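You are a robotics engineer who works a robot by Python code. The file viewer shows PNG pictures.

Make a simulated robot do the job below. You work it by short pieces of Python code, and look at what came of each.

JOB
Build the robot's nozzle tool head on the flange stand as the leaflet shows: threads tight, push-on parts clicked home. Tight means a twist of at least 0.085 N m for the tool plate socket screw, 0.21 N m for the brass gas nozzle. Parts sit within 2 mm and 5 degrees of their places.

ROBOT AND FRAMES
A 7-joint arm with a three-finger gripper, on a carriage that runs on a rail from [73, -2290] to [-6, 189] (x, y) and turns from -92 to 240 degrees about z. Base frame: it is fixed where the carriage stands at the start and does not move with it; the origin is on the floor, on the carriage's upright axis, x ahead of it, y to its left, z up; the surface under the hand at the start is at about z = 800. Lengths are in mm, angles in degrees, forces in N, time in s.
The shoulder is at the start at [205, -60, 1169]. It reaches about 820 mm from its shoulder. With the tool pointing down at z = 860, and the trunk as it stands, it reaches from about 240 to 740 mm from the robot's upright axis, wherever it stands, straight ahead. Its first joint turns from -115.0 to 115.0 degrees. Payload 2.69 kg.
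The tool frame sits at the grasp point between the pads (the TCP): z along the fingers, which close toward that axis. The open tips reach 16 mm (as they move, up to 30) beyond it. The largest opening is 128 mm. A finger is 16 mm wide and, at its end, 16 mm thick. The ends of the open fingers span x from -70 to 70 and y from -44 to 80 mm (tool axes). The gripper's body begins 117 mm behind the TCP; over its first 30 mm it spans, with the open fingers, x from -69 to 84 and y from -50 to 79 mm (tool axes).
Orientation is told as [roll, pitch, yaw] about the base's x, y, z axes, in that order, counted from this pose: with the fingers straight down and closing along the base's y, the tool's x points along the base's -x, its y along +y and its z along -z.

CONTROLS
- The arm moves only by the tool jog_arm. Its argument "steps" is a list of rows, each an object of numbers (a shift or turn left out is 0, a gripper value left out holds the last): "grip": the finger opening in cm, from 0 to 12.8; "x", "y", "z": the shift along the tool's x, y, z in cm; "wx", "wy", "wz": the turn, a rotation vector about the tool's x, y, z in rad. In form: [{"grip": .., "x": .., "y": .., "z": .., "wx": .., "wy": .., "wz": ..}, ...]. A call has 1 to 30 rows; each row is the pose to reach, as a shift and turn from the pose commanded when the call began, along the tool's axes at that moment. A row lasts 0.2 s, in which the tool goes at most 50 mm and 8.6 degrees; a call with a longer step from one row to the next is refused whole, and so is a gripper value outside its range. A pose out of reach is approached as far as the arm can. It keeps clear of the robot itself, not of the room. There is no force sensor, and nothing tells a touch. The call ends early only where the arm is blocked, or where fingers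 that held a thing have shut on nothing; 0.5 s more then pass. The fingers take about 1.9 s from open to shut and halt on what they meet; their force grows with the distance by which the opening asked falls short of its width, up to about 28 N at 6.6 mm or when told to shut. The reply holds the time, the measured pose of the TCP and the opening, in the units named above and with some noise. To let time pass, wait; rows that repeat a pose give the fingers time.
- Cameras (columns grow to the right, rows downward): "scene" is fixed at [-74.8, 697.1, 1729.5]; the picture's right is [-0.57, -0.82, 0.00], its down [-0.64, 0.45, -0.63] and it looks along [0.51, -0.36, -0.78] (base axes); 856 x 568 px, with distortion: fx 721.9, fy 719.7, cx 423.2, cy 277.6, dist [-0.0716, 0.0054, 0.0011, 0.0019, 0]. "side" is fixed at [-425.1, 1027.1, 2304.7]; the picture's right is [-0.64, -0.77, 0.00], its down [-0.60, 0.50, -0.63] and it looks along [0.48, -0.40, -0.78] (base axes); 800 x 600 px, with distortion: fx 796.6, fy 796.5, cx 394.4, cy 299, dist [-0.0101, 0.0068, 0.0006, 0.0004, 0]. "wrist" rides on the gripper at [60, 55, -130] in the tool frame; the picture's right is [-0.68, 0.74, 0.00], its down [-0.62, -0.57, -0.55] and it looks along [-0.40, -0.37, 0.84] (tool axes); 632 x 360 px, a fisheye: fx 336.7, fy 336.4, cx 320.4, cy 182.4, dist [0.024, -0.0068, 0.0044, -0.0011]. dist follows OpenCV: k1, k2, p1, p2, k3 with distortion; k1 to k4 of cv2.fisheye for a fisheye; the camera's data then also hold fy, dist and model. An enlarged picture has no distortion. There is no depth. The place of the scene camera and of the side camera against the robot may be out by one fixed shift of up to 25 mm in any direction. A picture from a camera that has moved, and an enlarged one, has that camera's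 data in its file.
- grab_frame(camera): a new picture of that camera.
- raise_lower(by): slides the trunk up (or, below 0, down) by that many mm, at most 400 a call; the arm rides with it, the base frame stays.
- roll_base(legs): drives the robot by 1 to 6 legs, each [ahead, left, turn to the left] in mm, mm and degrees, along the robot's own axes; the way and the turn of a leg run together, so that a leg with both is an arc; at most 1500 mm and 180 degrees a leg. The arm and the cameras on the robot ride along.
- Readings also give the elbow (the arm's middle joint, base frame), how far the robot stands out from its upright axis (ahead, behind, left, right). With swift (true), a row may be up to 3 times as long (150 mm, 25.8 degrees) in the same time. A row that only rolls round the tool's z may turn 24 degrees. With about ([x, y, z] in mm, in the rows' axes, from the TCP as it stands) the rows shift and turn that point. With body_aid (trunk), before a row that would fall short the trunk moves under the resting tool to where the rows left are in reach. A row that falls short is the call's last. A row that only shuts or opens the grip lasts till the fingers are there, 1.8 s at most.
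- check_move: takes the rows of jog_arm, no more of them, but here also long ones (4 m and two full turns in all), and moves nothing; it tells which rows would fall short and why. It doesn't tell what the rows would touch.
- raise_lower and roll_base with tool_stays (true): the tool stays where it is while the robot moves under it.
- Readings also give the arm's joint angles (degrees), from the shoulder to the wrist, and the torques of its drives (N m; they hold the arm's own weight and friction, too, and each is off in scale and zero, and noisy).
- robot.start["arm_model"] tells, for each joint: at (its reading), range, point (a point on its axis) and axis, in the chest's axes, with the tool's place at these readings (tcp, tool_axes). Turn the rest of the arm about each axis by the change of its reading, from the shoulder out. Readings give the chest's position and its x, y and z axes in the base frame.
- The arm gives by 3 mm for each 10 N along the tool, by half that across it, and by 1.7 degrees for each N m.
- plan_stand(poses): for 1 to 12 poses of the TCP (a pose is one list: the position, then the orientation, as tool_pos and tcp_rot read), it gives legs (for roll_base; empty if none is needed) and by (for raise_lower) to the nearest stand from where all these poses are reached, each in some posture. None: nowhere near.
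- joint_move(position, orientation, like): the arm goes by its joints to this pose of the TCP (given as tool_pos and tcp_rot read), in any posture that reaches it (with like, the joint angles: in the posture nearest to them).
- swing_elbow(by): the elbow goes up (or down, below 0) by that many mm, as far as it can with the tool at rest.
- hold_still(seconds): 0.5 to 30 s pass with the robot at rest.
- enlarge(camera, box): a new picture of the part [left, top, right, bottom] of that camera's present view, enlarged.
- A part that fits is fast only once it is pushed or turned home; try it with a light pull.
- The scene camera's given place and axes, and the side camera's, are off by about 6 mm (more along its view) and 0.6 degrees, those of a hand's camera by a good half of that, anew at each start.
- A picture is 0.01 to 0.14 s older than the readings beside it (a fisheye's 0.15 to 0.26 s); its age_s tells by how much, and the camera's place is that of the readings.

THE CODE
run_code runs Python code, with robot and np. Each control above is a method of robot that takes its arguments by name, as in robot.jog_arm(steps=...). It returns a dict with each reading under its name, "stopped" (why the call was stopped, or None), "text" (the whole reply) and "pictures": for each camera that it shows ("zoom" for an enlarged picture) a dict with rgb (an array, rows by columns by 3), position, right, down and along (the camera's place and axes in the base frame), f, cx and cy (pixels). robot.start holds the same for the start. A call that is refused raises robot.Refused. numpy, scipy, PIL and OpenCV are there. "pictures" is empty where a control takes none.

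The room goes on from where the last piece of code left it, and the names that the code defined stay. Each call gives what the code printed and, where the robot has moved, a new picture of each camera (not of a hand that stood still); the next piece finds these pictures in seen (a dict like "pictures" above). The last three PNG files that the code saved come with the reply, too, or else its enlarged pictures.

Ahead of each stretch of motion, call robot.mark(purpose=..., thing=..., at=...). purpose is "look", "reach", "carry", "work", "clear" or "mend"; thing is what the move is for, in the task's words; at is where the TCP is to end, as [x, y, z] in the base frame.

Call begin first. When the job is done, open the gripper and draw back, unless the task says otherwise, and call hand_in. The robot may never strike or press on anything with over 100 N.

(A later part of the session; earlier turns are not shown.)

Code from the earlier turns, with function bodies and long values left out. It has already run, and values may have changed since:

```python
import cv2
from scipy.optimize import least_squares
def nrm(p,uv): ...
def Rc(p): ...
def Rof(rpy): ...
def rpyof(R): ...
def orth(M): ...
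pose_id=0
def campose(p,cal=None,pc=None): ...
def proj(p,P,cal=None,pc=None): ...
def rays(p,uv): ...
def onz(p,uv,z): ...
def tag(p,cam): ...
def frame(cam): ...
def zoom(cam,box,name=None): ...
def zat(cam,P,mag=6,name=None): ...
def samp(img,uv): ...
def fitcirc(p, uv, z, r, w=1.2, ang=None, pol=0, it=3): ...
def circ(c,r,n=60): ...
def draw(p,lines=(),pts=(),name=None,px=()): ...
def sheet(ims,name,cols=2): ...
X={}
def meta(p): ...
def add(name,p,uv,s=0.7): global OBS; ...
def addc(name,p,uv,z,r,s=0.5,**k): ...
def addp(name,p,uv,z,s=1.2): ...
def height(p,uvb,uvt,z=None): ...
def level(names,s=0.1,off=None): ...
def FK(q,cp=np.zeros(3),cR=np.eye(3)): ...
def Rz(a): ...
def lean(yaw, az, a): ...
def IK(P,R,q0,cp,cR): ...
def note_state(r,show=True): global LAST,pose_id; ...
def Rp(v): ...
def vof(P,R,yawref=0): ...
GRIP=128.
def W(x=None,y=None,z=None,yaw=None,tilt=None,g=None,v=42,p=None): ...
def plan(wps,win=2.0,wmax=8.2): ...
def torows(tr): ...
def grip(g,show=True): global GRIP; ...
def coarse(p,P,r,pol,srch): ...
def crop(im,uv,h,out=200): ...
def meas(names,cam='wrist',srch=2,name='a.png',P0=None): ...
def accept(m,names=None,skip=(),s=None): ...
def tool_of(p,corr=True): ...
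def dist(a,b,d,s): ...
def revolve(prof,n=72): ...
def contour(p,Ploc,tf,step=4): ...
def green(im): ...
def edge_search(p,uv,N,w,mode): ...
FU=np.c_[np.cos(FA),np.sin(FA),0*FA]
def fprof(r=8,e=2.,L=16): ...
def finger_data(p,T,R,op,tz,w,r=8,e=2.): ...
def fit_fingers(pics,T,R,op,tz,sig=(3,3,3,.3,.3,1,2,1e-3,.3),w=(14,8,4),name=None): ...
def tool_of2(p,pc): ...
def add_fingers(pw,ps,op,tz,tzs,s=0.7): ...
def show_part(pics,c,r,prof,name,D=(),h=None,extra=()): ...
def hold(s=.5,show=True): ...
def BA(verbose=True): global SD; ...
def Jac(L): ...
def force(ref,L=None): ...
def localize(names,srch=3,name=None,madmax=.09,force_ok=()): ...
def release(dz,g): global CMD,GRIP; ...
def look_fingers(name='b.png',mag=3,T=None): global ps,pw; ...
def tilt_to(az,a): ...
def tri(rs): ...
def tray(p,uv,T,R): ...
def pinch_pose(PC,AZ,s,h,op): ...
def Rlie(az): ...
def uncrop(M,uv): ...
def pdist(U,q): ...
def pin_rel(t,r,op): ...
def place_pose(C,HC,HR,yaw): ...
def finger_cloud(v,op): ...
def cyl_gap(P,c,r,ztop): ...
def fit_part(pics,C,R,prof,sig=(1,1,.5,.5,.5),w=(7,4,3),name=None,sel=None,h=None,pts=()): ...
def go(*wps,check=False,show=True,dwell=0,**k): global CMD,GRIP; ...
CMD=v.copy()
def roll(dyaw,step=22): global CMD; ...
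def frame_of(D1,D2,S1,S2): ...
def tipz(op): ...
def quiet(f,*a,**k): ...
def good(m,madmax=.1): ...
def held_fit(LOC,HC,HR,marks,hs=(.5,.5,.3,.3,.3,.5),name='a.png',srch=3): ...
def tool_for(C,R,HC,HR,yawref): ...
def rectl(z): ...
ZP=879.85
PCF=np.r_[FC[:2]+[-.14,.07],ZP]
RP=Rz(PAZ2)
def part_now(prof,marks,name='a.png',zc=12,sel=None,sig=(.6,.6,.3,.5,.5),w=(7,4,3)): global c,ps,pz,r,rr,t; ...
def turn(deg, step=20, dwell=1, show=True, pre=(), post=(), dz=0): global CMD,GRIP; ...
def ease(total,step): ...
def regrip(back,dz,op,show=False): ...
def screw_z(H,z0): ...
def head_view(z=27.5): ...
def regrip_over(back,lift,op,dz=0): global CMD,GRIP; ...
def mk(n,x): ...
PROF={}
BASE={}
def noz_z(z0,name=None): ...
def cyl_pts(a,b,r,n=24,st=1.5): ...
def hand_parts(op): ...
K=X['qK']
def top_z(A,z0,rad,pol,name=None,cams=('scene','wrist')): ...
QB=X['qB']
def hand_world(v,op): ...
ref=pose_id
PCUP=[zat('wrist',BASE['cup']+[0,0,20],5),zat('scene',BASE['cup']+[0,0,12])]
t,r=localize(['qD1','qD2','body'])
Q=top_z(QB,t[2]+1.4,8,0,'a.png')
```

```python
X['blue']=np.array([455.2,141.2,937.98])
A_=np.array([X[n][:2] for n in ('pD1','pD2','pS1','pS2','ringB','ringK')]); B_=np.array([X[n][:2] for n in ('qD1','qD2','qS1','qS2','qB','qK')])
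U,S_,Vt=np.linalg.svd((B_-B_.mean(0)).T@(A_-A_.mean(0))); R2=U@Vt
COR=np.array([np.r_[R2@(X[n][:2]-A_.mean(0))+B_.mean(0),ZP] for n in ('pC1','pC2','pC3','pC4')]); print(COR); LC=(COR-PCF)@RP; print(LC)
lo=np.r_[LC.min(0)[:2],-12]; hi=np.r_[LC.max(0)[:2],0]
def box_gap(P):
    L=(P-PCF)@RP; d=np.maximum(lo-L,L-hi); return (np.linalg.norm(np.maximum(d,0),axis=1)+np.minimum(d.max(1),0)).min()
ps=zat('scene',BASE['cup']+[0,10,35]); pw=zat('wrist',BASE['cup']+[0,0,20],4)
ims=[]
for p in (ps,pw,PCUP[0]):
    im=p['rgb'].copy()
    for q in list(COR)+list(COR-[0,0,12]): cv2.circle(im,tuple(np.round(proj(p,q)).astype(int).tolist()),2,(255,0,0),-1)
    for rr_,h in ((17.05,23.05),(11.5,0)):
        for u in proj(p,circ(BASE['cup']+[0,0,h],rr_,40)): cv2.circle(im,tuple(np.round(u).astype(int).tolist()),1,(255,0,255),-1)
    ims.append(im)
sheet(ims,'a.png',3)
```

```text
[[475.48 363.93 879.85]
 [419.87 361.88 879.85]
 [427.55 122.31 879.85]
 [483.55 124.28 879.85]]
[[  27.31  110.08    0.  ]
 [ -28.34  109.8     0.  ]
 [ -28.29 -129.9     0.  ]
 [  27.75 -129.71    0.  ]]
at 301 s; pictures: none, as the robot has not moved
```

```python
sheet(ims[:2],'a.png',2)
CB=BASE['cup']; RIM=CB+[0,0,23.05]
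CUPP=revolve([(11.5,h) for h in np.arange(0,11,1.)]+[(11.5+5.55*f,10.95+12.1*f) for f in np.linspace(0,1,13)],120)
def fgaps(v,op,P):
    R=Rp(v); L=(P-v[:3])@R; out=[]
    for k in range(3):
        dr=np.hypot(*(L[:,:2]-FU[k][:2]*(op/2+8)).T)-8; dz=L[:,2]-tipz(op)
        g=np.where((dr<0)&(dz<0),np.maximum(dr,dz),np.hypot(np.maximum(dr,0),np.maximum(dz,0))); i=g.argmin(); out.append((g[i],-dz[i],P[i,2]-P[:,2].min()))
    return np.array(out)
def cup_pose(az,a,yaw,s):
    v=np.r_[0,0,0,yaw,tilt_to(az,a)]; R=Rp(v); rim=circ(RIM,17.05,360)
    def mk(x): w=v.copy(); w[:3]=RIM+R@[x[0],x[1],s-tipz(x[2])]; return w
    def f(x):
        L=(rim-mk(x)[:3])@R; return [(np.hypot(*(L[:,:2]-FU[k][:2]*(x[2]/2+8)).T)-8).min() for k in range(3)]
    x=least_squares(f,[0,0,33]).x; return mk(x),x[2]
def clear(v,op):
    H=hand_world(v,op); P=np.concatenate(list(H.values()))
    return dict(plate=box_gap(P),ring=cyl_gap(P[P[:,2]>ZP-5],QB,12.9,ZP+10),rod=cyl_gap(P[P[:,2]>ZP-5],QB,8.9,938),body=cyl_gap(P[P[:,2]>ZP-5],K,14.5,932),table=P[:,2].min()-799.1)
v,o=cup_pose(60,22,-210,8); print(v,Rp(v)[:,2])
for a in (20,22,24,27):
  for az in (225,235,245,255,270):
    for dy in (-10,0,10):
        yaw=az-90+dy-240
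        v,o=cup_pose(az,a,yaw,8.5)
        if -Rp(v)[1,2]>0: v,o=cup_pose(az+180,a,yaw,8.5)
        c1=clear(v,o+7); print(a,az,dy,'op %.1f'%o,{k:round(float(x),1) for k,x in c1.items()},'closed plate %.1f'%clear(v,o)['plate'])
```

```text
[ 440.47  114.92  842.73 -210.     19.05  -11.  ] [ 0.19  0.32 -0.93]
20 225 -10 op 33.0 {'plate': -6.0, 'ring': 4.9, 'rod': 8.9, 'body': 23.9, 'table': 2.9} closed plate -6.0
20 225 0 op 33.0 {'plate': -6.0, 'ring': 10.2, 'rod': 14.2, 'body': 29.0, 'table': 2.8} closed plate -5.9
20 225 10 op 33.0 {'plate': -1.9, 'ring': 13.7, 'rod': 17.7, 'body': 34.8, 'table': 2.9} closed plate -2.9
20 235 -10 op 33.0 {'plate': -5.9, 'ring': 7.9, 'rod': 11.9, 'body': 28.6, 'table': 2.9} closed plate -6.0
20 235 0 op 33.0 {'plate': -3.9, 'ring': 13.0, 'rod': 17.0, 'body': 34.6, 'table': 2.8} closed plate -4.9
20 235 10 op 33.0 {'plate': -0.9, 'ring': 11.0, 'rod': 15.0, 'body': 40.8, 'table': 2.9} closed plate -1.4
20 245 -10 op 33.0 {'plate': -5.7, 'ring': 10.7, 'rod': 14.7, 'body': 33.5, 'table': 2.9} closed plate -5.8
20 245 0 op 33.0 {'plate': -2.2, 'ring': 13.5, 'rod': 17.5, 'body': 40.1, 'table': 2.8} closed plate -3.7
20 245 10 op 33.0 {'plate': -4.7, 'ring': 8.3, 'rod': 12.3, 'body': 46.7, 'table': 2.9} closed plate -4.1
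20 255 -10 op 33.0 {'plate': -4.9, 'ring': 13.4, 'rod': 17.4, 'body': 38.6, 'table': 2.9} closed plate -5.4
20 255 0 op 33.0 {'plate': -3.5, 'ring': 10.6, 'rod': 14.6, 'body': 45.5, 'table': 2.8} closed plate -2.9
20 255 10 op 33.0 {'plate': -5.2, 'ring': 5.4, 'rod': 9.4, 'body': 44.9, 'table': 2.9} closed plate -4.3
20 270 -10 op 33.0 {'plate': -3.2, 'ring': 11.1, 'rod': 15.1, 'body': 46.0, 'table': 2.9} closed plate -3.5
20 270 0 op 33.0 {'plate': -5.6, 'ring': 5.8, 'rod': 9.8, 'body': 44.4, 'table': 2.8} closed plate -5.2
20 270 10 op 33.0 {'plate': -6.0, 'ring': 0.6, 'rod': 4.6, 'body': 37.6, 'table': 2.9} closed plate -5.9
22 225 -10 op 32.8 {'plate': -6.0, 'ring': 6.4, 'rod': 10.4, 'body': 25.7, 'table': 1.9} closed plate -6.0
22 225 0 op 32.8 {'plate': -4.8, 'ring': 11.6, 'rod': 15.6, 'body': 30.3, 'table': 1.8} closed plate -5.5
22 225 10 op 32.8 {'plate': -0.9, 'ring': 14.5, 'rod': 18.5, 'body': 36.6, 'table': 1.9} closed plate -1.9
22 235 -10 op 32.8 {'plate': -5.8, 'ring': 9.2, 'rod': 13.2, 'body': 30.4, 'table': 1.9} closed plate -6.0
22 235 0 op 32.8 {'plate': -3.1, 'ring': 14.4, 'rod': 18.4, 'body': 35.9, 'table': 1.8} closed plate -4.2
22 235 10 op 32.8 {'plate': -0.1, 'ring': 12.2, 'rod': 16.2, 'body': 42.6, 'table': 1.9} closed plate -0.8
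22 245 -10 op 32.8 {'plate': -5.7, 'ring': 11.8, 'rod': 15.8, 'body': 35.3, 'table': 1.9} closed plate -5.6
22 245 0 op 32.8 {'plate': -1.6, 'ring': 14.8, 'rod': 18.8, 'body': 41.4, 'table': 1.8} closed plate -3.3
22 245 10 op 32.8 {'plate': -4.2, 'ring': 9.6, 'rod': 13.6, 'body': 48.5, 'table': 1.9} closed plate -3.5
22 255 -10 op 32.8 {'plate': -4.5, 'ring': 14.1, 'rod': 18.1, 'body': 40.3, 'table': 1.9} closed plate -5.0
22 255 0 op 32.8 {'plate': -2.7, 'ring': 12.0, 'rod': 16.0, 'body': 46.7, 'table': 1.8} closed plate -2.2
22 255 10 op 32.8 {'plate': -5.6, 'ring': 6.8, 'rod': 10.8, 'body': 46.4, 'table': 1.9} closed plate -4.9
22 270 -10 op 32.8 {'plate': -2.4, 'ring': 12.7, 'rod': 16.7, 'body': 47.4, 'table': 1.9} closed plate -3.1
22 270 0 op 32.8 {'plate': -5.5, 'ring': 7.4, 'rod': 11.4, 'body': 45.6, 'table': 1.8} closed plate -4.0
22 270 10 op 32.8 {'plate': -6.0, 'ring': 2.0, 'rod': 6.0, 'body': 39.3, 'table': 1.9} closed plate -5.8
24 225 -10 op 32.5 {'plate': -5.9, 'ring': 7.9, 'rod': 11.9, 'body': 27.6, 'table': 1.0} closed plate -6.0
24 225 0 op 32.5 {'plate': -4.3, 'ring': 13.1, 'rod': 17.1, 'body': 32.1, 'table': 0.9} closed plate -4.5
24 225 10 op 32.5 {'plate': -0.4, 'ring': 15.6, 'rod': 19.6, 'body': 38.5, 'table': 1.0} closed plate -1.1
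24 235 -10 op 32.5 {'plate': -5.9, 'ring': 10.6, 'rod': 14.6, 'body': 32.3, 'table': 1.0} closed plate -5.9
24 235 0 op 32.5 {'plate': -2.4, 'ring': 15.8, 'rod': 19.8, 'body': 37.7, 'table': 0.9} closed plate -3.4
24 235 10 op 32.5 {'plate': 0.6, 'ring': 13.4, 'rod': 17.4, 'body': 44.5, 'table': 1.0} closed plate 0.1
24 245 -10 op 32.5 {'plate': -5.1, 'ring': 13.1, 'rod': 17.1, 'body': 37.1, 'table': 1.0} closed plate -5.7
24 245 0 op 32.5 {'plate': -1.2, 'ring': 16.2, 'rod': 20.2, 'body': 43.1, 'table': 0.9} closed plate -2.4
24 245 10 op 32.5 {'plate': -3.6, 'ring': 10.9, 'rod': 14.9, 'body': 50.2, 'table': 1.0} closed plate -2.9
24 255 -10 op 32.5 {'plate': -3.8, 'ring': 15.3, 'rod': 19.3, 'body': 42.0, 'table': 1.0} closed plate -4.3
24 255 0 op 32.5 {'plate': -1.9, 'ring': 13.5, 'rod': 17.5, 'body': 48.4, 'table': 0.9} closed plate -1.6
24 255 10 op 32.5 {'plate': -5.9, 'ring': 8.4, 'rod': 12.4, 'body': 47.9, 'table': 1.0} closed plate -5.1
24 270 -10 op 32.5 {'plate': -2.5, 'ring': 14.3, 'rod': 18.3, 'body': 48.8, 'table': 1.0} closed plate -2.4
24 270 0 op 32.5 {'plate': -4.3, 'ring': 9.0, 'rod': 13.0, 'body': 47.3, 'table': 0.9} closed plate -3.7
24 270 10 op 32.5 {'plate': -5.9, 'ring': 3.0, 'rod': 7.0, 'body': 41.0, 'table': 1.0} closed plate -6.0
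27 225 -10 op 32.1 {'plate': -6.0, 'ring': 9.6, 'rod': 13.6, 'body': 29.8, 'table': -0.3} closed plate -5.9
27 225 0 op 32.1 {'plate': -3.8, 'ring': 15.3, 'rod': 19.3, 'body': 34.9, 'table': -0.4} closed plate -4.1
27 225 10 op 32.1 {'plate': 0.8, 'ring': 17.4, 'rod': 21.4, 'body': 41.2, 'table': -0.3} closed plate -0.1
27 235 -10 op 32.1 {'plate': -5.6, 'ring': 12.4, 'rod': 16.4, 'body': 34.5, 'table': -0.3} closed plate -5.9
27 235 0 op 32.1 {'plate': -1.9, 'ring': 18.0, 'rod': 22.0, 'body': 40.4, 'table': -0.4} closed plate -2.3
27 235 10 op 32.1 {'plate': 1.7, 'ring': 15.2, 'rod': 19.2, 'body': 47.2, 'table': -0.3} closed plate 1.3
27 245 -10 op 32.1 {'plate': -4.3, 'ring': 14.9, 'rod': 18.9, 'body': 39.3, 'table': -0.3} closed plate -4.6
27 245 0 op 32.1 {'plate': -0.4, 'ring': 18.3, 'rod': 22.3, 'body': 45.7, 'table': -0.4} closed plate -1.5
27 245 10 op 32.1 {'plate': -2.3, 'ring': 12.7, 'rod': 16.7, 'body': 52.9, 'table': -0.3} closed plate -1.7
27 255 -10 op 32.1 {'plate': -3.3, 'ring': 17.1, 'rod': 21.1, 'body': 43.9, 'table': -0.3} closed plate -3.5
27 255 0 op 32.1 {'plate': -1.0, 'ring': 15.7, 'rod': 19.7, 'body': 50.9, 'table': -0.4} closed plate -0.4
27 255 10 op 32.1 {'plate': -5.4, 'ring': 10.0, 'rod': 14.0, 'body': 49.7, 'table': -0.3} closed plate -4.2
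27 270 -10 op 32.1 {'plate': -1.3, 'ring': 16.7, 'rod': 20.7, 'body': 50.6, 'table': -0.3} closed plate -2.6
27 270 0 op 32.1 {'plate': -4.8, 'ring': 11.4, 'rod': 15.4, 'body': 49.8, 'table': -0.4} closed plate -3.9
27 270 10 op 32.1 {'plate': -6.0, 'ring': 4.8, 'rod': 8.8, 'body': 43.0, 'table': -0.3} closed plate -5.9
at 301 s; pictures: a.png
```

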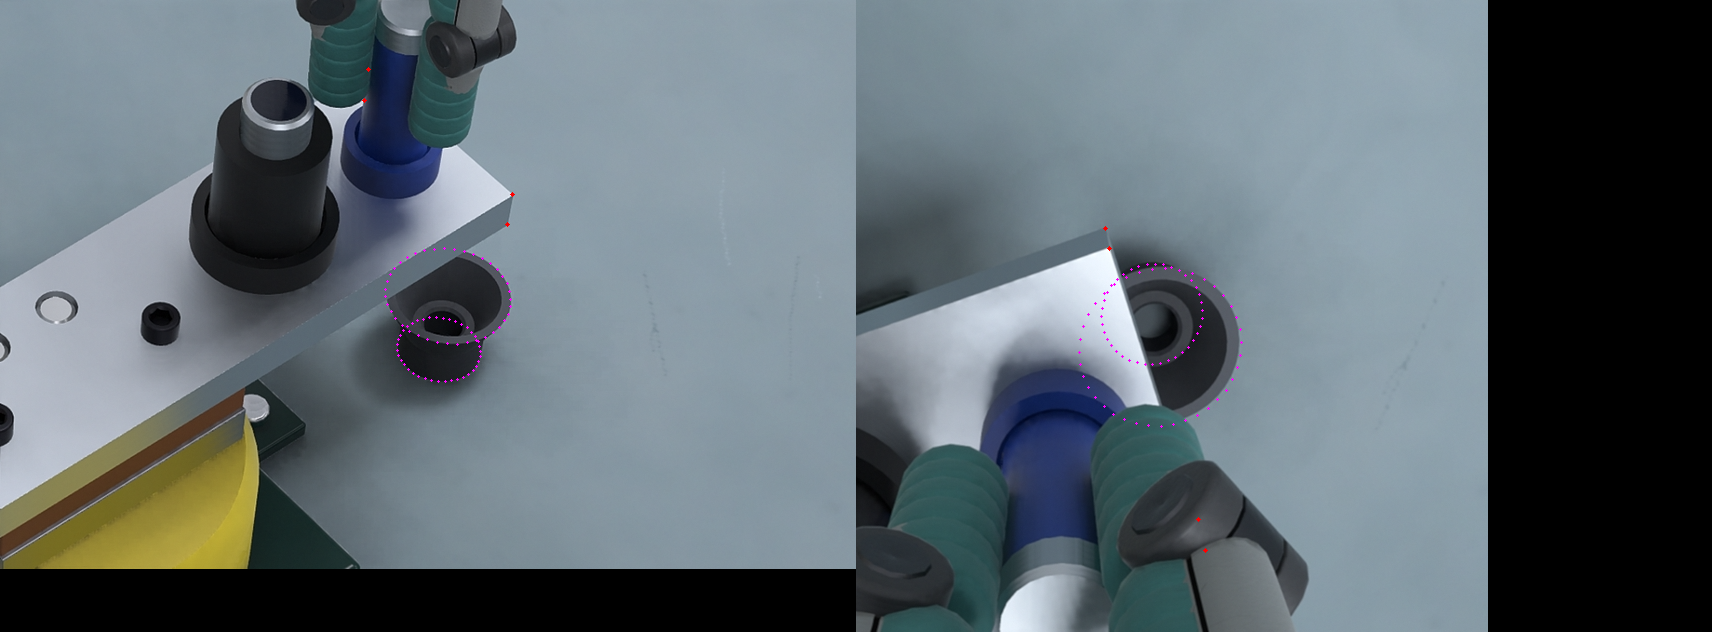

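```python
import time
def fast_clear(v,op):
    R=Rp(v); L=HP40+HU*((op-40)/2)+[0,0,tipz(op)-tipz(40)]; P=L@R.T+v[:3]; return box_gap(P[P[:,2]>850]),P[:,2].min()-799.1
H=hand_parts(40); HP40=np.concatenate([H[n%k] for k in range(3) for n in ('pad%d','kn%d')])[::2]; HU=np.concatenate([np.tile(FU[k],(len(H[n%k]),1)) for k in range(3) for n in ('pad%d','kn%d')])[::2]
res=[]; t0=time.time(); rimP=circ(RIM,17.05,360)
for a in (16,20,24,28,32,36,40):
  best=[]
  for az in range(200,290,10):
    for fa in range(238,258,2):
        v,o=cup_pose(az,a,fa-90-240,8.5); ov=fgaps(v,o,rimP)[:,1].min()
        v[:3]+=Rp(v)[:,2]*(4.5-ov); pl,tb=fast_clear(v,o+6); pl2,tb2=fast_clear(v,o); best.append((round(min(pl,pl2),1),round(tb,1),a,az,fa,round(8.5+4.5-ov,1)))
  best.sort(reverse=True); print([tuple(float(x) for x in b) for b in best[:4]])
print(time.time()-t0)
```

```text
[(-5.9, 6.7, 16.0, 240.0, 254.0, 9.1), (-5.9, 6.5, 16.0, 240.0, 256.0, 9.0), (-5.9, 5.8, 16.0, 270.0, 240.0, 8.6), (-5.9, 5.8, 16.0, 210.0, 252.0, 8.1)]
[(-5.9, 5.3, 20.0, 250.0, 248.0, 10.3), (-5.9, 5.3, 20.0, 240.0, 238.0, 10.3), (-5.9, 4.4, 20.0, 240.0, 250.0, 10.2), (-5.9, 4.2, 20.0, 240.0, 252.0, 10.2)]
[(-5.9, 0.3, 24.0, 220.0, 254.0, 10.4), (-5.9, 0.3, 24.0, 210.0, 244.0, 10.4), (-6.0, 3.4, 24.0, 250.0, 250.0, 11.4), (-6.0, 3.4, 24.0, 240.0, 240.0, 11.4)]
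[(-5.9, -2.1, 28.0, 220.0, 252.0, 11.5), (-5.9, -2.1, 28.0, 210.0, 242.0, 11.5), (-6.0, 1.4, 28.0, 250.0, 250.0, 12.5), (-6.0, 1.4, 28.0, 240.0, 240.0, 12.5)]
[(-6.0, -0.5, 32.0, 250.0, 250.0, 13.5), (-6.0, -0.5, 32.0, 240.0, 240.0, 13.5), (-6.0, -0.8, 32.0, 250.0, 252.0, 13.5), (-6.0, -0.8, 32.0, 250.0, 248.0, 13.5)]
[(-5.9, -4.3, 36.0, 260.0, 246.0, 14.0), (-5.9, -5.9, 36.0, 270.0, 238.0, 13.1), (-6.0, -2.0, 36.0, 250.0, 250.0, 14.5), (-6.0, -2.0, 36.0, 240.0, 240.0, 14.5)]
[(-6.0, -3.3, 40.0, 250.0, 250.0, 15.3), (-6.0, -3.3, 40.0, 240.0, 240.0, 15.3), (-6.0, -3.8, 40.0, 250.0, 252.0, 15.3), (-6.0, -3.8, 40.0, 250.0, 248.0, 15.3)]
2.0521578788757324
at 301 s; pictures: none, as the robot has not moved
```

```python
for a in (16,20,24,28,32,36,40):
  best=[]
  for az in range(200,300,10):
    for fa in range(238,258,1):
        v,o=cup_pose(az+180,a,fa-90-240,8.5); ov=fgaps(v,o,rimP)[:,1].min()
        v[:3]+=Rp(v)[:,2]*(4-ov); pl,tb=fast_clear(v,o+6); pl2,tb2=fast_clear(v,o); best.append((round(min(pl,pl2),1),round(tb,1),a,az,fa,round(8.5+4-ov,1)))
  best.sort(key=lambda b:-min(b[0],b[1]+1.5)); print([tuple(float(x) for x in b) for b in best[:4]])
v,o=cup_pose(245+180,25,246-330,11)
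for op in (o,o+6):
    print({n:round(box_gap(P),1) for n,P in hand_world(v,op).items()})
```

```text
[(-2.1, 6.2, 16.0, 220.0, 241.0, 7.7), (-2.2, 6.3, 16.0, 210.0, 238.0, 8.0), (-2.5, 6.3, 16.0, 210.0, 239.0, 8.1), (-2.5, 6.2, 16.0, 220.0, 240.0, 7.7)]
[(-0.2, 3.4, 20.0, 220.0, 240.0, 8.6), (-0.5, 3.4, 20.0, 220.0, 239.0, 8.5), (-0.7, 3.4, 20.0, 220.0, 241.0, 8.7), (-0.9, 3.4, 20.0, 210.0, 238.0, 9.1)]
[(1.6, 0.7, 24.0, 220.0, 239.0, 9.5), (1.2, 0.8, 24.0, 220.0, 238.0, 9.4), (1.1, 0.7, 24.0, 220.0, 240.0, 9.5), (0.6, 1.0, 24.0, 230.0, 243.0, 9.0)]
[(0.5, -1.0, 28.0, 240.0, 246.0, 9.0), (0.8, -1.0, 28.0, 240.0, 247.0, 9.1), (1.2, -1.1, 28.0, 240.0, 248.0, 9.3), (0.7, -1.2, 28.0, 230.0, 239.0, 9.4)]
[(-0.5, -2.5, 32.0, 240.0, 240.0, 9.1), (0.5, -2.5, 32.0, 250.0, 250.0, 9.1), (-1.1, -2.6, 32.0, 240.0, 239.0, 9.1), (0.0, -2.6, 32.0, 240.0, 241.0, 9.2)]
[(0.7, -4.2, 36.0, 240.0, 240.0, 9.8), (1.7, -4.2, 36.0, 250.0, 250.0, 9.8), (0.1, -4.3, 36.0, 240.0, 239.0, 9.8), (1.2, -4.3, 36.0, 240.0, 241.0, 9.9)]
[(-3.8, -5.4, 40.0, 200.0, 245.0, 14.2), (-3.6, -5.5, 40.0, 200.0, 244.0, 14.2), (-3.2, -5.6, 40.0, 200.0, 243.0, 14.1), (1.8, -5.7, 40.0, 240.0, 240.0, 10.4)]
{'pad0': np.float64(7.4), 'kn0': np.float64(2.7), 'prox0': np.float64(26.9), 'pad1': np.float64(32.3), 'kn1': np.float64(39.8), 'prox1': np.float64(48.4), 'pad2': np.float64(-1.7), 'kn2': np.float64(-0.3), 'prox2': np.float64(19.3), 'body': np.float64(81.1), 'cam': np.float64(92.6), 'box': np.float64(108.4)}
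{'pad0': np.float64(7.1), 'kn0': np.float64(2.3), 'prox0': np.float64(27.2), 'pad1': np.float64(35.1), 'kn1': np.float64(42.7), 'prox1': np.float64(50.8), 'pad2': np.float64(-0.7), 'kn2': np.float64(0.2), 'prox2': np.float64(19.7), 'body': np.float64(81.1), 'cam': np.float64(92.6), 'box': np.float64(108.4)}
at 301 s; pictures: none, as the robot has not moved
```

```python
def pinch_pose(az,a,fa,s,C=RIM,bias=0):
    v=np.r_[0,0,0,fa-330,tilt_to(az+180,a)]; R=Rp(v); u=np.array([np.cos(np.radians(fa)),np.sin(np.radians(fa)),0]); k=int(np.argmax([(R@FU[k])@u for k in range(3)]))
    v[:3]=C+R@(FU[k]*(14.45-bias)+[0,0,s-tipz(42)]); return v
for a in (0,6,9,12,15):
  best=[]
  for az in range(190,290,10):
    for fa in range(238,266,2):
        v=pinch_pose(az,a,fa,8); pl,tb=fast_clear(v,52); pl2,tb2=fast_clear(v,41.7); best.append((round(min(pl,pl2),1),round(tb,1),a,az,fa,round(fgaps(v,41.7,rimP)[:,1].min(),1)))
  best.sort(key=lambda b:-b[0]); print([tuple(float(x) for x in b) for b in best[:5]])
```

```text
[(-1.1, 15.1, 0.0, 190.0, 252.0, 8.0), (-1.1, 15.1, 0.0, 200.0, 252.0, 8.0), (-1.1, 15.1, 0.0, 210.0, 252.0, 8.0), (-1.1, 15.1, 0.0, 220.0, 252.0, 8.0), (-1.1, 15.1, 0.0, 230.0, 252.0, 8.0)]
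[(2.0, 10.3, 6.0, 210.0, 246.0, 6.9), (1.9, 11.4, 6.0, 190.0, 244.0, 6.6), (1.9, 10.7, 6.0, 200.0, 244.0, 6.8), (1.7, 11.2, 6.0, 190.0, 242.0, 6.6), (1.6, 10.2, 6.0, 210.0, 244.0, 7.0)]
[(3.9, 8.4, 9.0, 200.0, 242.0, 6.2), (3.8, 9.1, 9.0, 190.0, 240.0, 6.0), (3.8, 7.7, 9.0, 210.0, 244.0, 6.5), (3.6, 9.3, 9.0, 190.0, 242.0, 5.9), (3.5, 7.2, 9.0, 220.0, 246.0, 6.8)]
[(5.8, 6.9, 12.0, 190.0, 238.0, 5.4), (5.8, 6.0, 12.0, 200.0, 240.0, 5.7), (5.5, 5.1, 12.0, 210.0, 242.0, 6.1), (5.4, 6.2, 12.0, 200.0, 242.0, 5.6), (5.3, 5.7, 12.0, 200.0, 238.0, 5.8)]
[(7.7, 3.5, 15.0, 200.0, 238.0, 5.3), (7.7, 2.7, 15.0, 210.0, 242.0, 5.7), (7.2, 3.8, 15.0, 200.0, 240.0, 5.2), (7.2, 2.5, 15.0, 210.0, 240.0, 5.8), (6.9, 1.9, 15.0, 220.0, 244.0, 6.2)]
at 301 s; pictures: none, as the robot has not moved
```

```python
VP=pinch_pose(213,12,243,8); print(VP,fast_clear(VP,52),fast_clear(VP,41.7),fgaps(VP,41.7,rimP),fgaps(VP,52,CUPP+CB))
UD=np.array([np.cos(np.radians(243)),np.sin(np.radians(243)),0]); e=np.array([-.4,-2.5,2.2])
PRE=VP.copy(); PRE[:3]+=UD*26+[0,0,12]
wps=[W(z=1000,v=30),W(x=440,y=75,z=995,yaw=-130,g=44,v=32),W(p=PRE[:3]-e+UD*14,z=925,yaw=VP[3]-8,tilt=VP[4:]*.9,g=52,v=30),W(p=PRE[:3]-e,z=PRE[2]-e[2],yaw=VP[3],tilt=VP[4:],v=22)]
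g0=GRIP; GRIP=28; tr=plan(wps); go(*wps,check=True); GRIP=g0
for v in tr:
    w=v[:6].copy(); w[:3]+=e; print(np.round(v,0),{k:round(float(x),1) for k,x in clear(w,v[6]).items()})
for f in np.linspace(0,1,6):
    w=PRE+(VP-PRE)*f; print(f,{k:round(float(x),1) for k,x in clear(w,52).items()},fgaps(w,52,CUPP+CB)[:,0])
```

```text
[434.12 106.35 841.18 -87.     6.54 -10.06] (np.float64(6.47345621887294), np.float64(4.933496820287473)) (np.float64(5.459192718920471), np.float64(5.731999937049409)) [[ 0.03  6.23  0.  ]
 [18.53 11.08  0.  ]
 [ 0.03  9.79  0.  ]] [[ 4.63  5.78 23.05]
 [23.68 10.93 23.05]
 [ 4.58  9.31 23.05]]
16 every row is in reach
[ 455.  144.  944. -155.   -0.    0.   28.] {'plate': 36.6, 'ring': 26.7, 'rod': 4.5, 'body': 6.8, 'table': 117.3}
[ 455.  144.  964. -155.   -0.    0.   28.] {'plate': 56.3, 'ring': 46.5, 'rod': 4.5, 'body': 8.0, 'table': 137.1}
[ 454.  140.  988. -154.   -0.    0.   29.] {'plate': 79.8, 'ring': 69.9, 'rod': 21.9, 'body': 29.1, 'table': 160.6}
[ 452.  128.  998. -149.   -0.    0.   32.] {'plate': 90.0, 'ring': 80.0, 'rod': 31.9, 'body': 41.9, 'table': 170.8}
[ 447.  107.  997. -142.   -0.    0.   36.] {'plate': 89.3, 'ring': 79.3, 'rod': 31.2, 'body': 50.3, 'table': 170.1}
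[ 442.   88.  995. -134.   -0.    0.   41.] {'plate': 86.8, 'ring': 77.2, 'rod': 31.2, 'body': 61.0, 'table': 167.5}
[ 438.   77.  987. -127.    0.   -1.   45.] {'plate': 79.9, 'ring': 71.7, 'rod': 30.9, 'body': 65.2, 'table': 159.2}
[ 433.   74.  973. -119.    1.   -3.   46.] {'plate': 67.3, 'ring': 60.9, 'rod': 27.7, 'body': 62.9, 'table': 144.2}
[ 428.   74.  959. -112.    3.   -5.   48.] {'plate': 53.5, 'ring': 50.3, 'rod': 30.3, 'body': 62.8, 'table': 128.0}
[ 423.   74.  944. -104.    4.   -7.   50.] {'plate': 40.7, 'ring': 43.0, 'rod': 35.8, 'body': 63.8, 'table': 111.9}
[419.  74. 928. -98.   5.  -8.  51.] {'plate': 28.9, 'ring': 39.4, 'rod': 41.0, 'body': 64.8, 'table': 95.2}
[418.  76. 910. -94.   6.  -9.  52.] {'plate': 18.7, 'ring': 38.5, 'rod': 42.5, 'body': 66.0, 'table': 76.6}
[419.  79. 890. -91.   6. -10.  52.] {'plate': 16.1, 'ring': 38.5, 'rod': 42.5, 'body': 64.3, 'table': 56.4}
[421.  82. 870. -89.   6. -10.  52.] {'plate': 18.2, 'ring': 37.6, 'rod': 41.6, 'body': 62.3, 'table': 36.1}
[422.  85. 856. -88.   6. -10.  52.] {'plate': 17.7, 'ring': 34.7, 'rod': 38.7, 'body': 62.7, 'table': 21.9}
[423.  86. 851. -87.   7. -10.  52.] {'plate': 17.8, 'ring': 34.1, 'rod': 38.1, 'body': 58.4, 'table': 16.9}
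0.0 {'plate': 17.8, 'ring': 34.1, 'rod': 38.1, 'body': 58.4, 'table': 16.9} [14.74 47.43 11.44]
0.2 {'plate': 15.0, 'ring': 30.0, 'rod': 34.0, 'body': 54.7, 'table': 14.5} [10.97 42.48  8.09]
0.4 {'plate': 13.2, 'ring': 25.8, 'rod': 29.8, 'body': 51.0, 'table': 12.1} [ 7.83 37.73  5.96]
0.6000000000000001 {'plate': 11.6, 'ring': 22.8, 'rod': 26.8, 'body': 47.6, 'table': 9.7} [ 5.79 33.05  4.78]
0.8 {'plate': 10.1, 'ring': 20.4, 'rod': 23.7, 'body': 44.2, 'table': 7.3} [ 4.85 28.36  4.3 ]
1.0 {'plate': 6.5, 'ring': 16.4, 'rod': 19.4, 'body': 40.8, 'table': 4.9} [ 4.63 23.68  4.58]
at 301 s; pictures: scene, wrist, side
```

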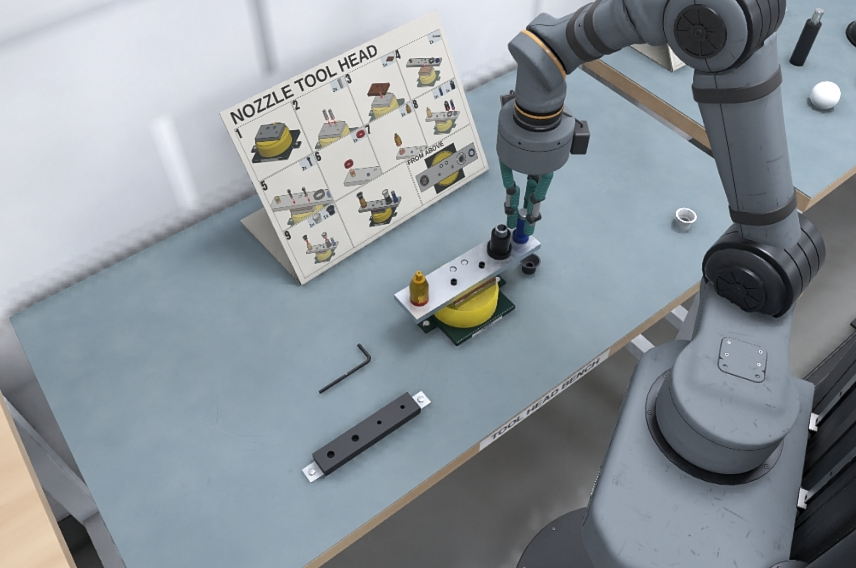

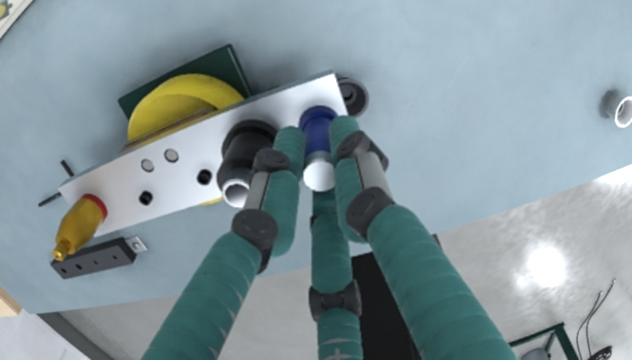

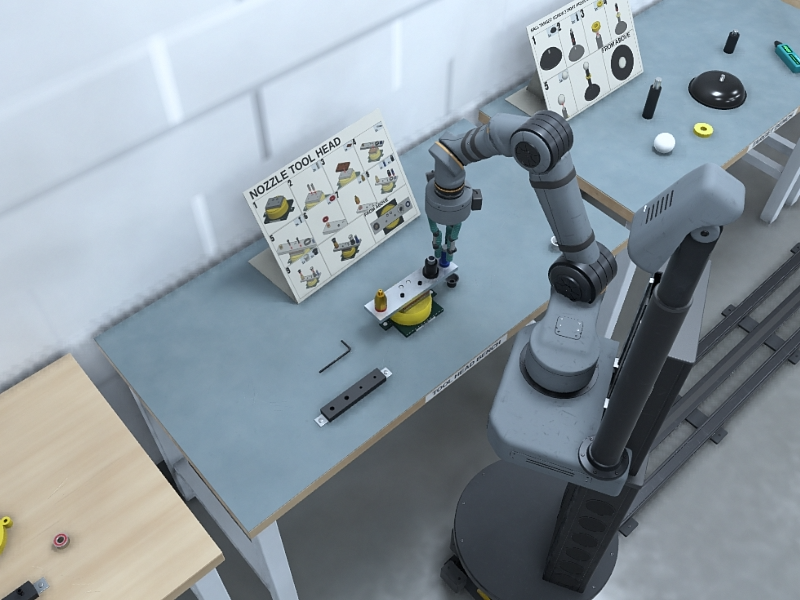

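```python
robot.mark(purpose='clear',thing='blue rod',at=[QB[0],QB[1],938])
grip(28)
robot.mark(purpose='reach',thing='black cup',at=[float(x) for x in VP[:3]])
go(*wps,dwell=2); ref=pose_id
t,r=localize(['cup'],name='a.png'); ts,rs=look_fingers(); print(PRE)
```

```text
#124 t=301.4 pos [455.1, 142.0, 939.1] rot [0.3, -0.3, -155.0] open 27.6 err [ 0.05 -1.65  1.6 ] 
   q [87.6, -68.4, 21.4, 111.7, -15.0, 54.9, 151.4] tau [-0.68, 0.58, -10.54, -4.51, -0.15, 0.07, -0.02] stopped None
#125 t=305.0 pos [421.4, 82.4, 852.6] rot [10.2, 5.7, -86.3] open 51.7 err [-1.32 -3.28  1.62] 
   q [100.8, -67.7, 28.3, 132.5, 32.3, 13.6, 45.6] tau [-0.06, -0.49, -10.56, -3.0, 0.09, -0.06, -0.04] stopped None
localize [] corr [0. 0. 0. 0. 0. 0.] cost 0.0 
   tool [421.72  82.   851.77 -86.84   6.29  -9.96] minus cmd [-1.   -3.68  0.79  0.16 -0.24  0.1 ]
fingers dx [-0.88 -0.06 -0.49  0.    0.   -0.15 -0.08  0.   -0.3 ] mad px 0.33 76
scene says tool [420.84  81.94 851.28 -86.98   6.27  -9.98] op 51.6  wrist says [421.72  82.   851.77]
[422.32  83.18 853.18 -87.     6.54 -10.06]
at 305 s; pictures: scene, wrist, side, a.png, b.png
```

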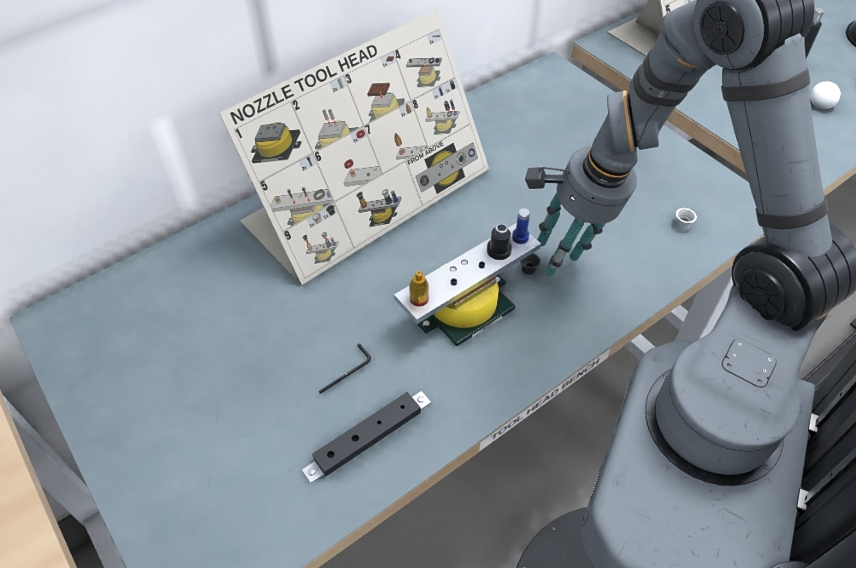

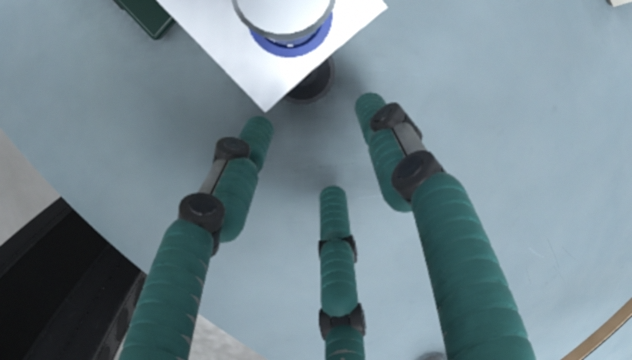

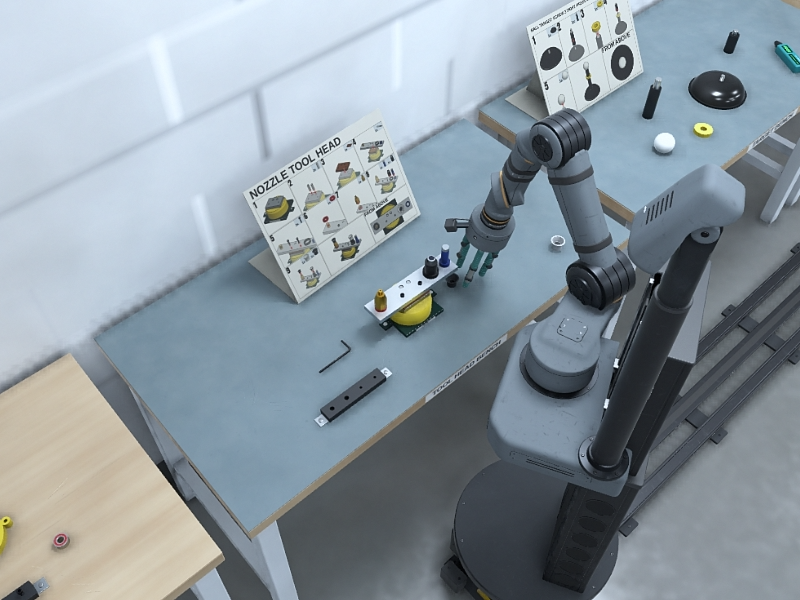

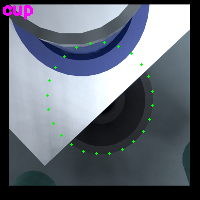

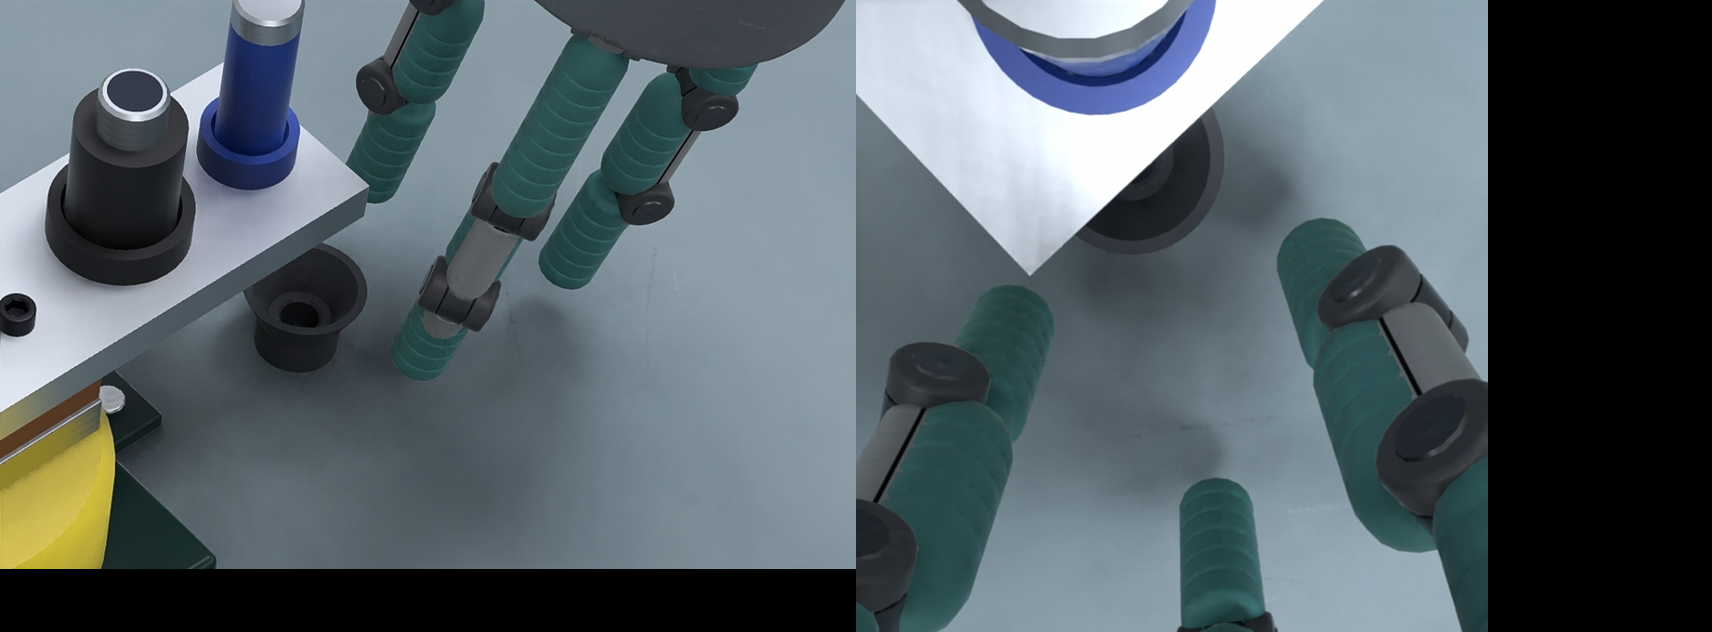

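```python
e=np.array([-1.0,-3.1,1.2])
go(W(p=VP[:3]-e,z=VP[2]-e[2],v=7),dwell=2); force(ref)
t,r=localize([]); ts,rs=look_fingers(); print(VP)
for tt in (t,ts):
    w=vof(tt,r,CMD[3]); print({k:round(float(x),1) for k,x in clear(w,52).items()},fgaps(w,52,CUPP+CB)[:,:2],'cup from pinch centre along UD',(VP[:3]-tt)@UD)
```

```text
#126 t=306.9 pos [434.9, 106.8, 842.9] rot [10.2, 5.8, -86.3] open 51.7 err [-0.22 -2.65  2.92] 
   q [98.0, -69.4, 30.7, 131.4, 35.4, 11.4, 47.9] tau [0.14, -0.39, -10.6, -2.91, 0.09, -0.12, -0.06] stopped None
   force on tool ~ [ 0.13  0.46 -0.09] give [1.1  0.63 1.3 ]
localize [] corr [0. 0. 0. 0. 0. 0.] cost 0.0 
   tool [433.89 106.6  841.66 -86.88   6.32  -9.93] minus cmd [-1.23 -2.85  1.68  0.12 -0.22  0.14]
fingers dx [ 0.05  0.14 -0.09  0.01 -0.01 -0.   -0.03  0.   -0.21] mad px 0.23 32
scene says tool [433.94 106.74 841.57 -86.88   6.32  -9.94] op 51.7  wrist says [433.89 106.6  841.66]
[434.12 106.35 841.18 -87.     6.54 -10.06]
{'plate': 6.0, 'ring': 16.0, 'rod': 18.9, 'body': 40.9, 'table': 5.6} [[ 4.33  5.37]
 [23.56 10.44]
 [ 4.9   8.89]] cup from pinch centre along UD 0.1180445631117157
{'plate': 5.9, 'ring': 15.8, 'rod': 18.8, 'body': 40.8, 'table': 5.5} [[ 4.32  5.48]
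 [23.43 10.55]
 [ 4.93  9.  ]] cup from pinch centre along UD 0.27029506766072187
at 307 s; pictures: scene, wrist, side, b.png
```

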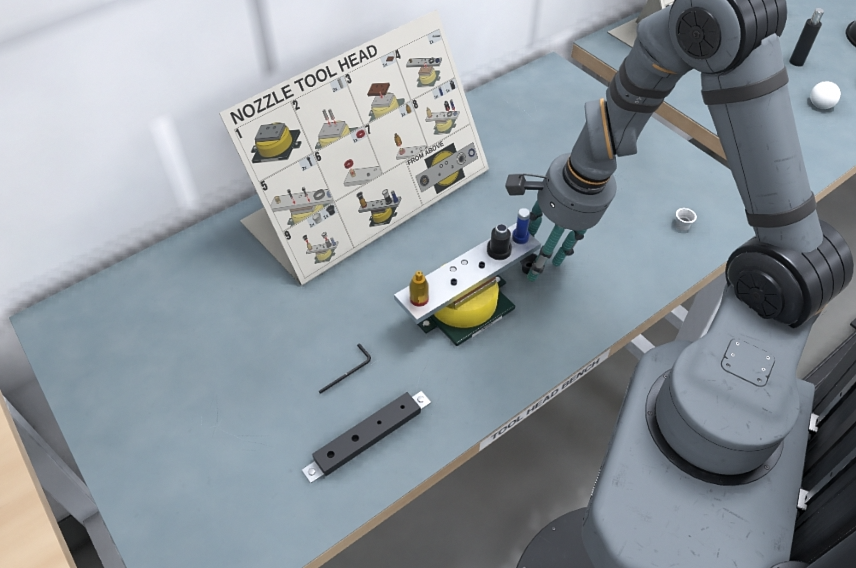

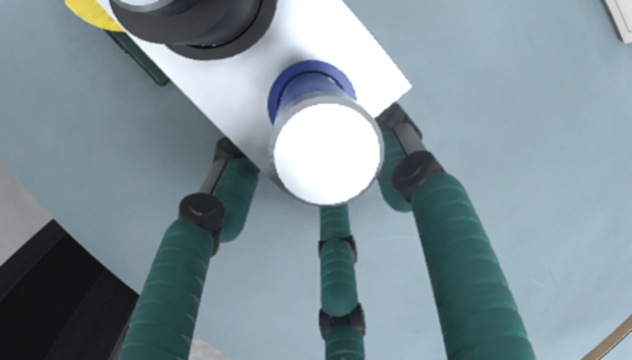

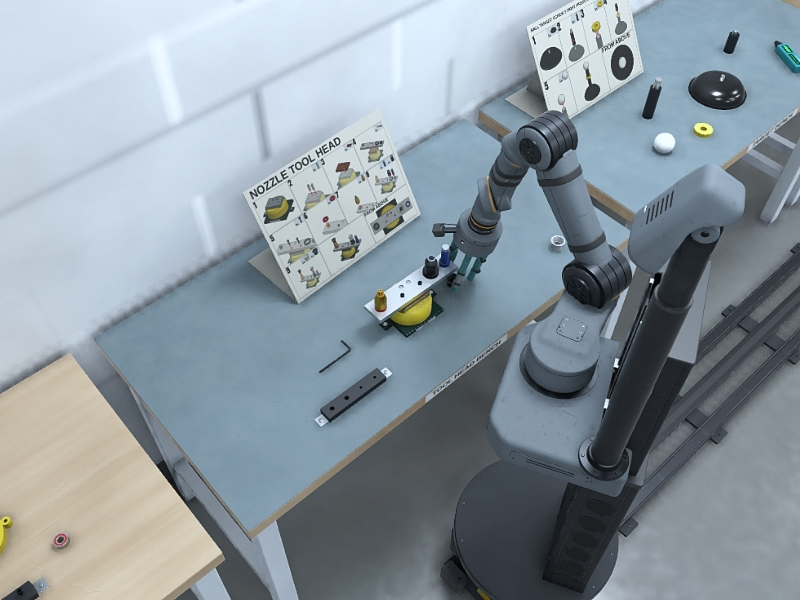

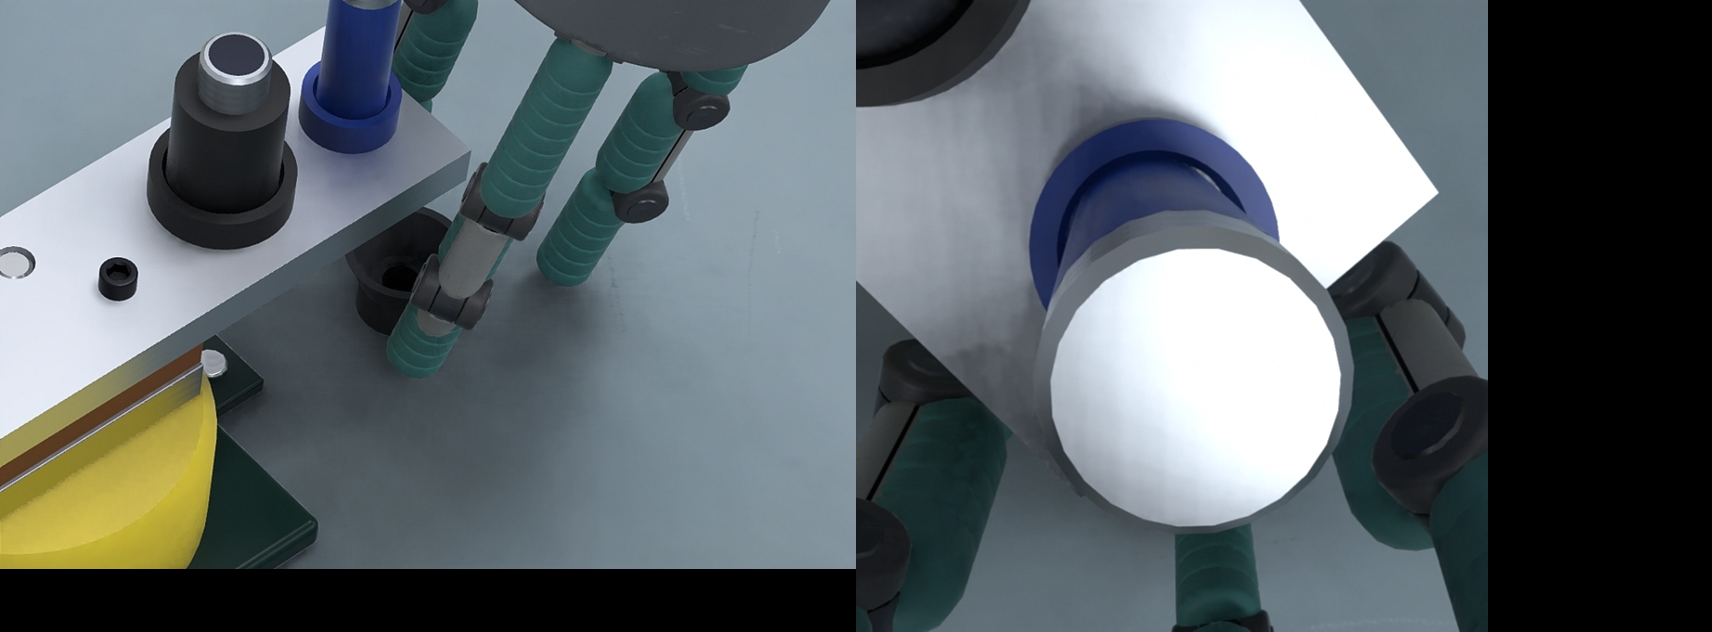

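```python
grip(38.8); force(ref)
ps=zat('scene',CB+[0,0,15]); p2=zat('side',CB+[0,0,15],7)
show_part([ps,p2],CB,np.eye(3),PROF['cup'],'a.png',h=1.0)
t,r=localize([]); T0,R0_=t.copy(),r.copy()
```

```text
#127 t=307.7 pos [435.1, 106.7, 842.8] rot [10.3, 5.8, -86.3] open 39.9 err [-0.02 -2.75  2.82] 
   q [98.1, -69.5, 30.8, 131.3, 35.5, 11.4, 47.9] tau [-0.86, 0.27, -10.7, -2.45, -0.05, -0.07, 0.04] stopped None
   force on tool ~ [ 0.81  0.88 -0.08] give [1.3  0.53 1.2 ]
localize [] corr [0. 0. 0. 0. 0. 0.] cost 0.0 
   tool [434.04 106.61 841.64 -86.88   6.32  -9.95] minus cmd [-1.08 -2.83  1.67  0.12 -0.21  0.12]
at 308 s; pictures: scene, wrist, side, a.png
```

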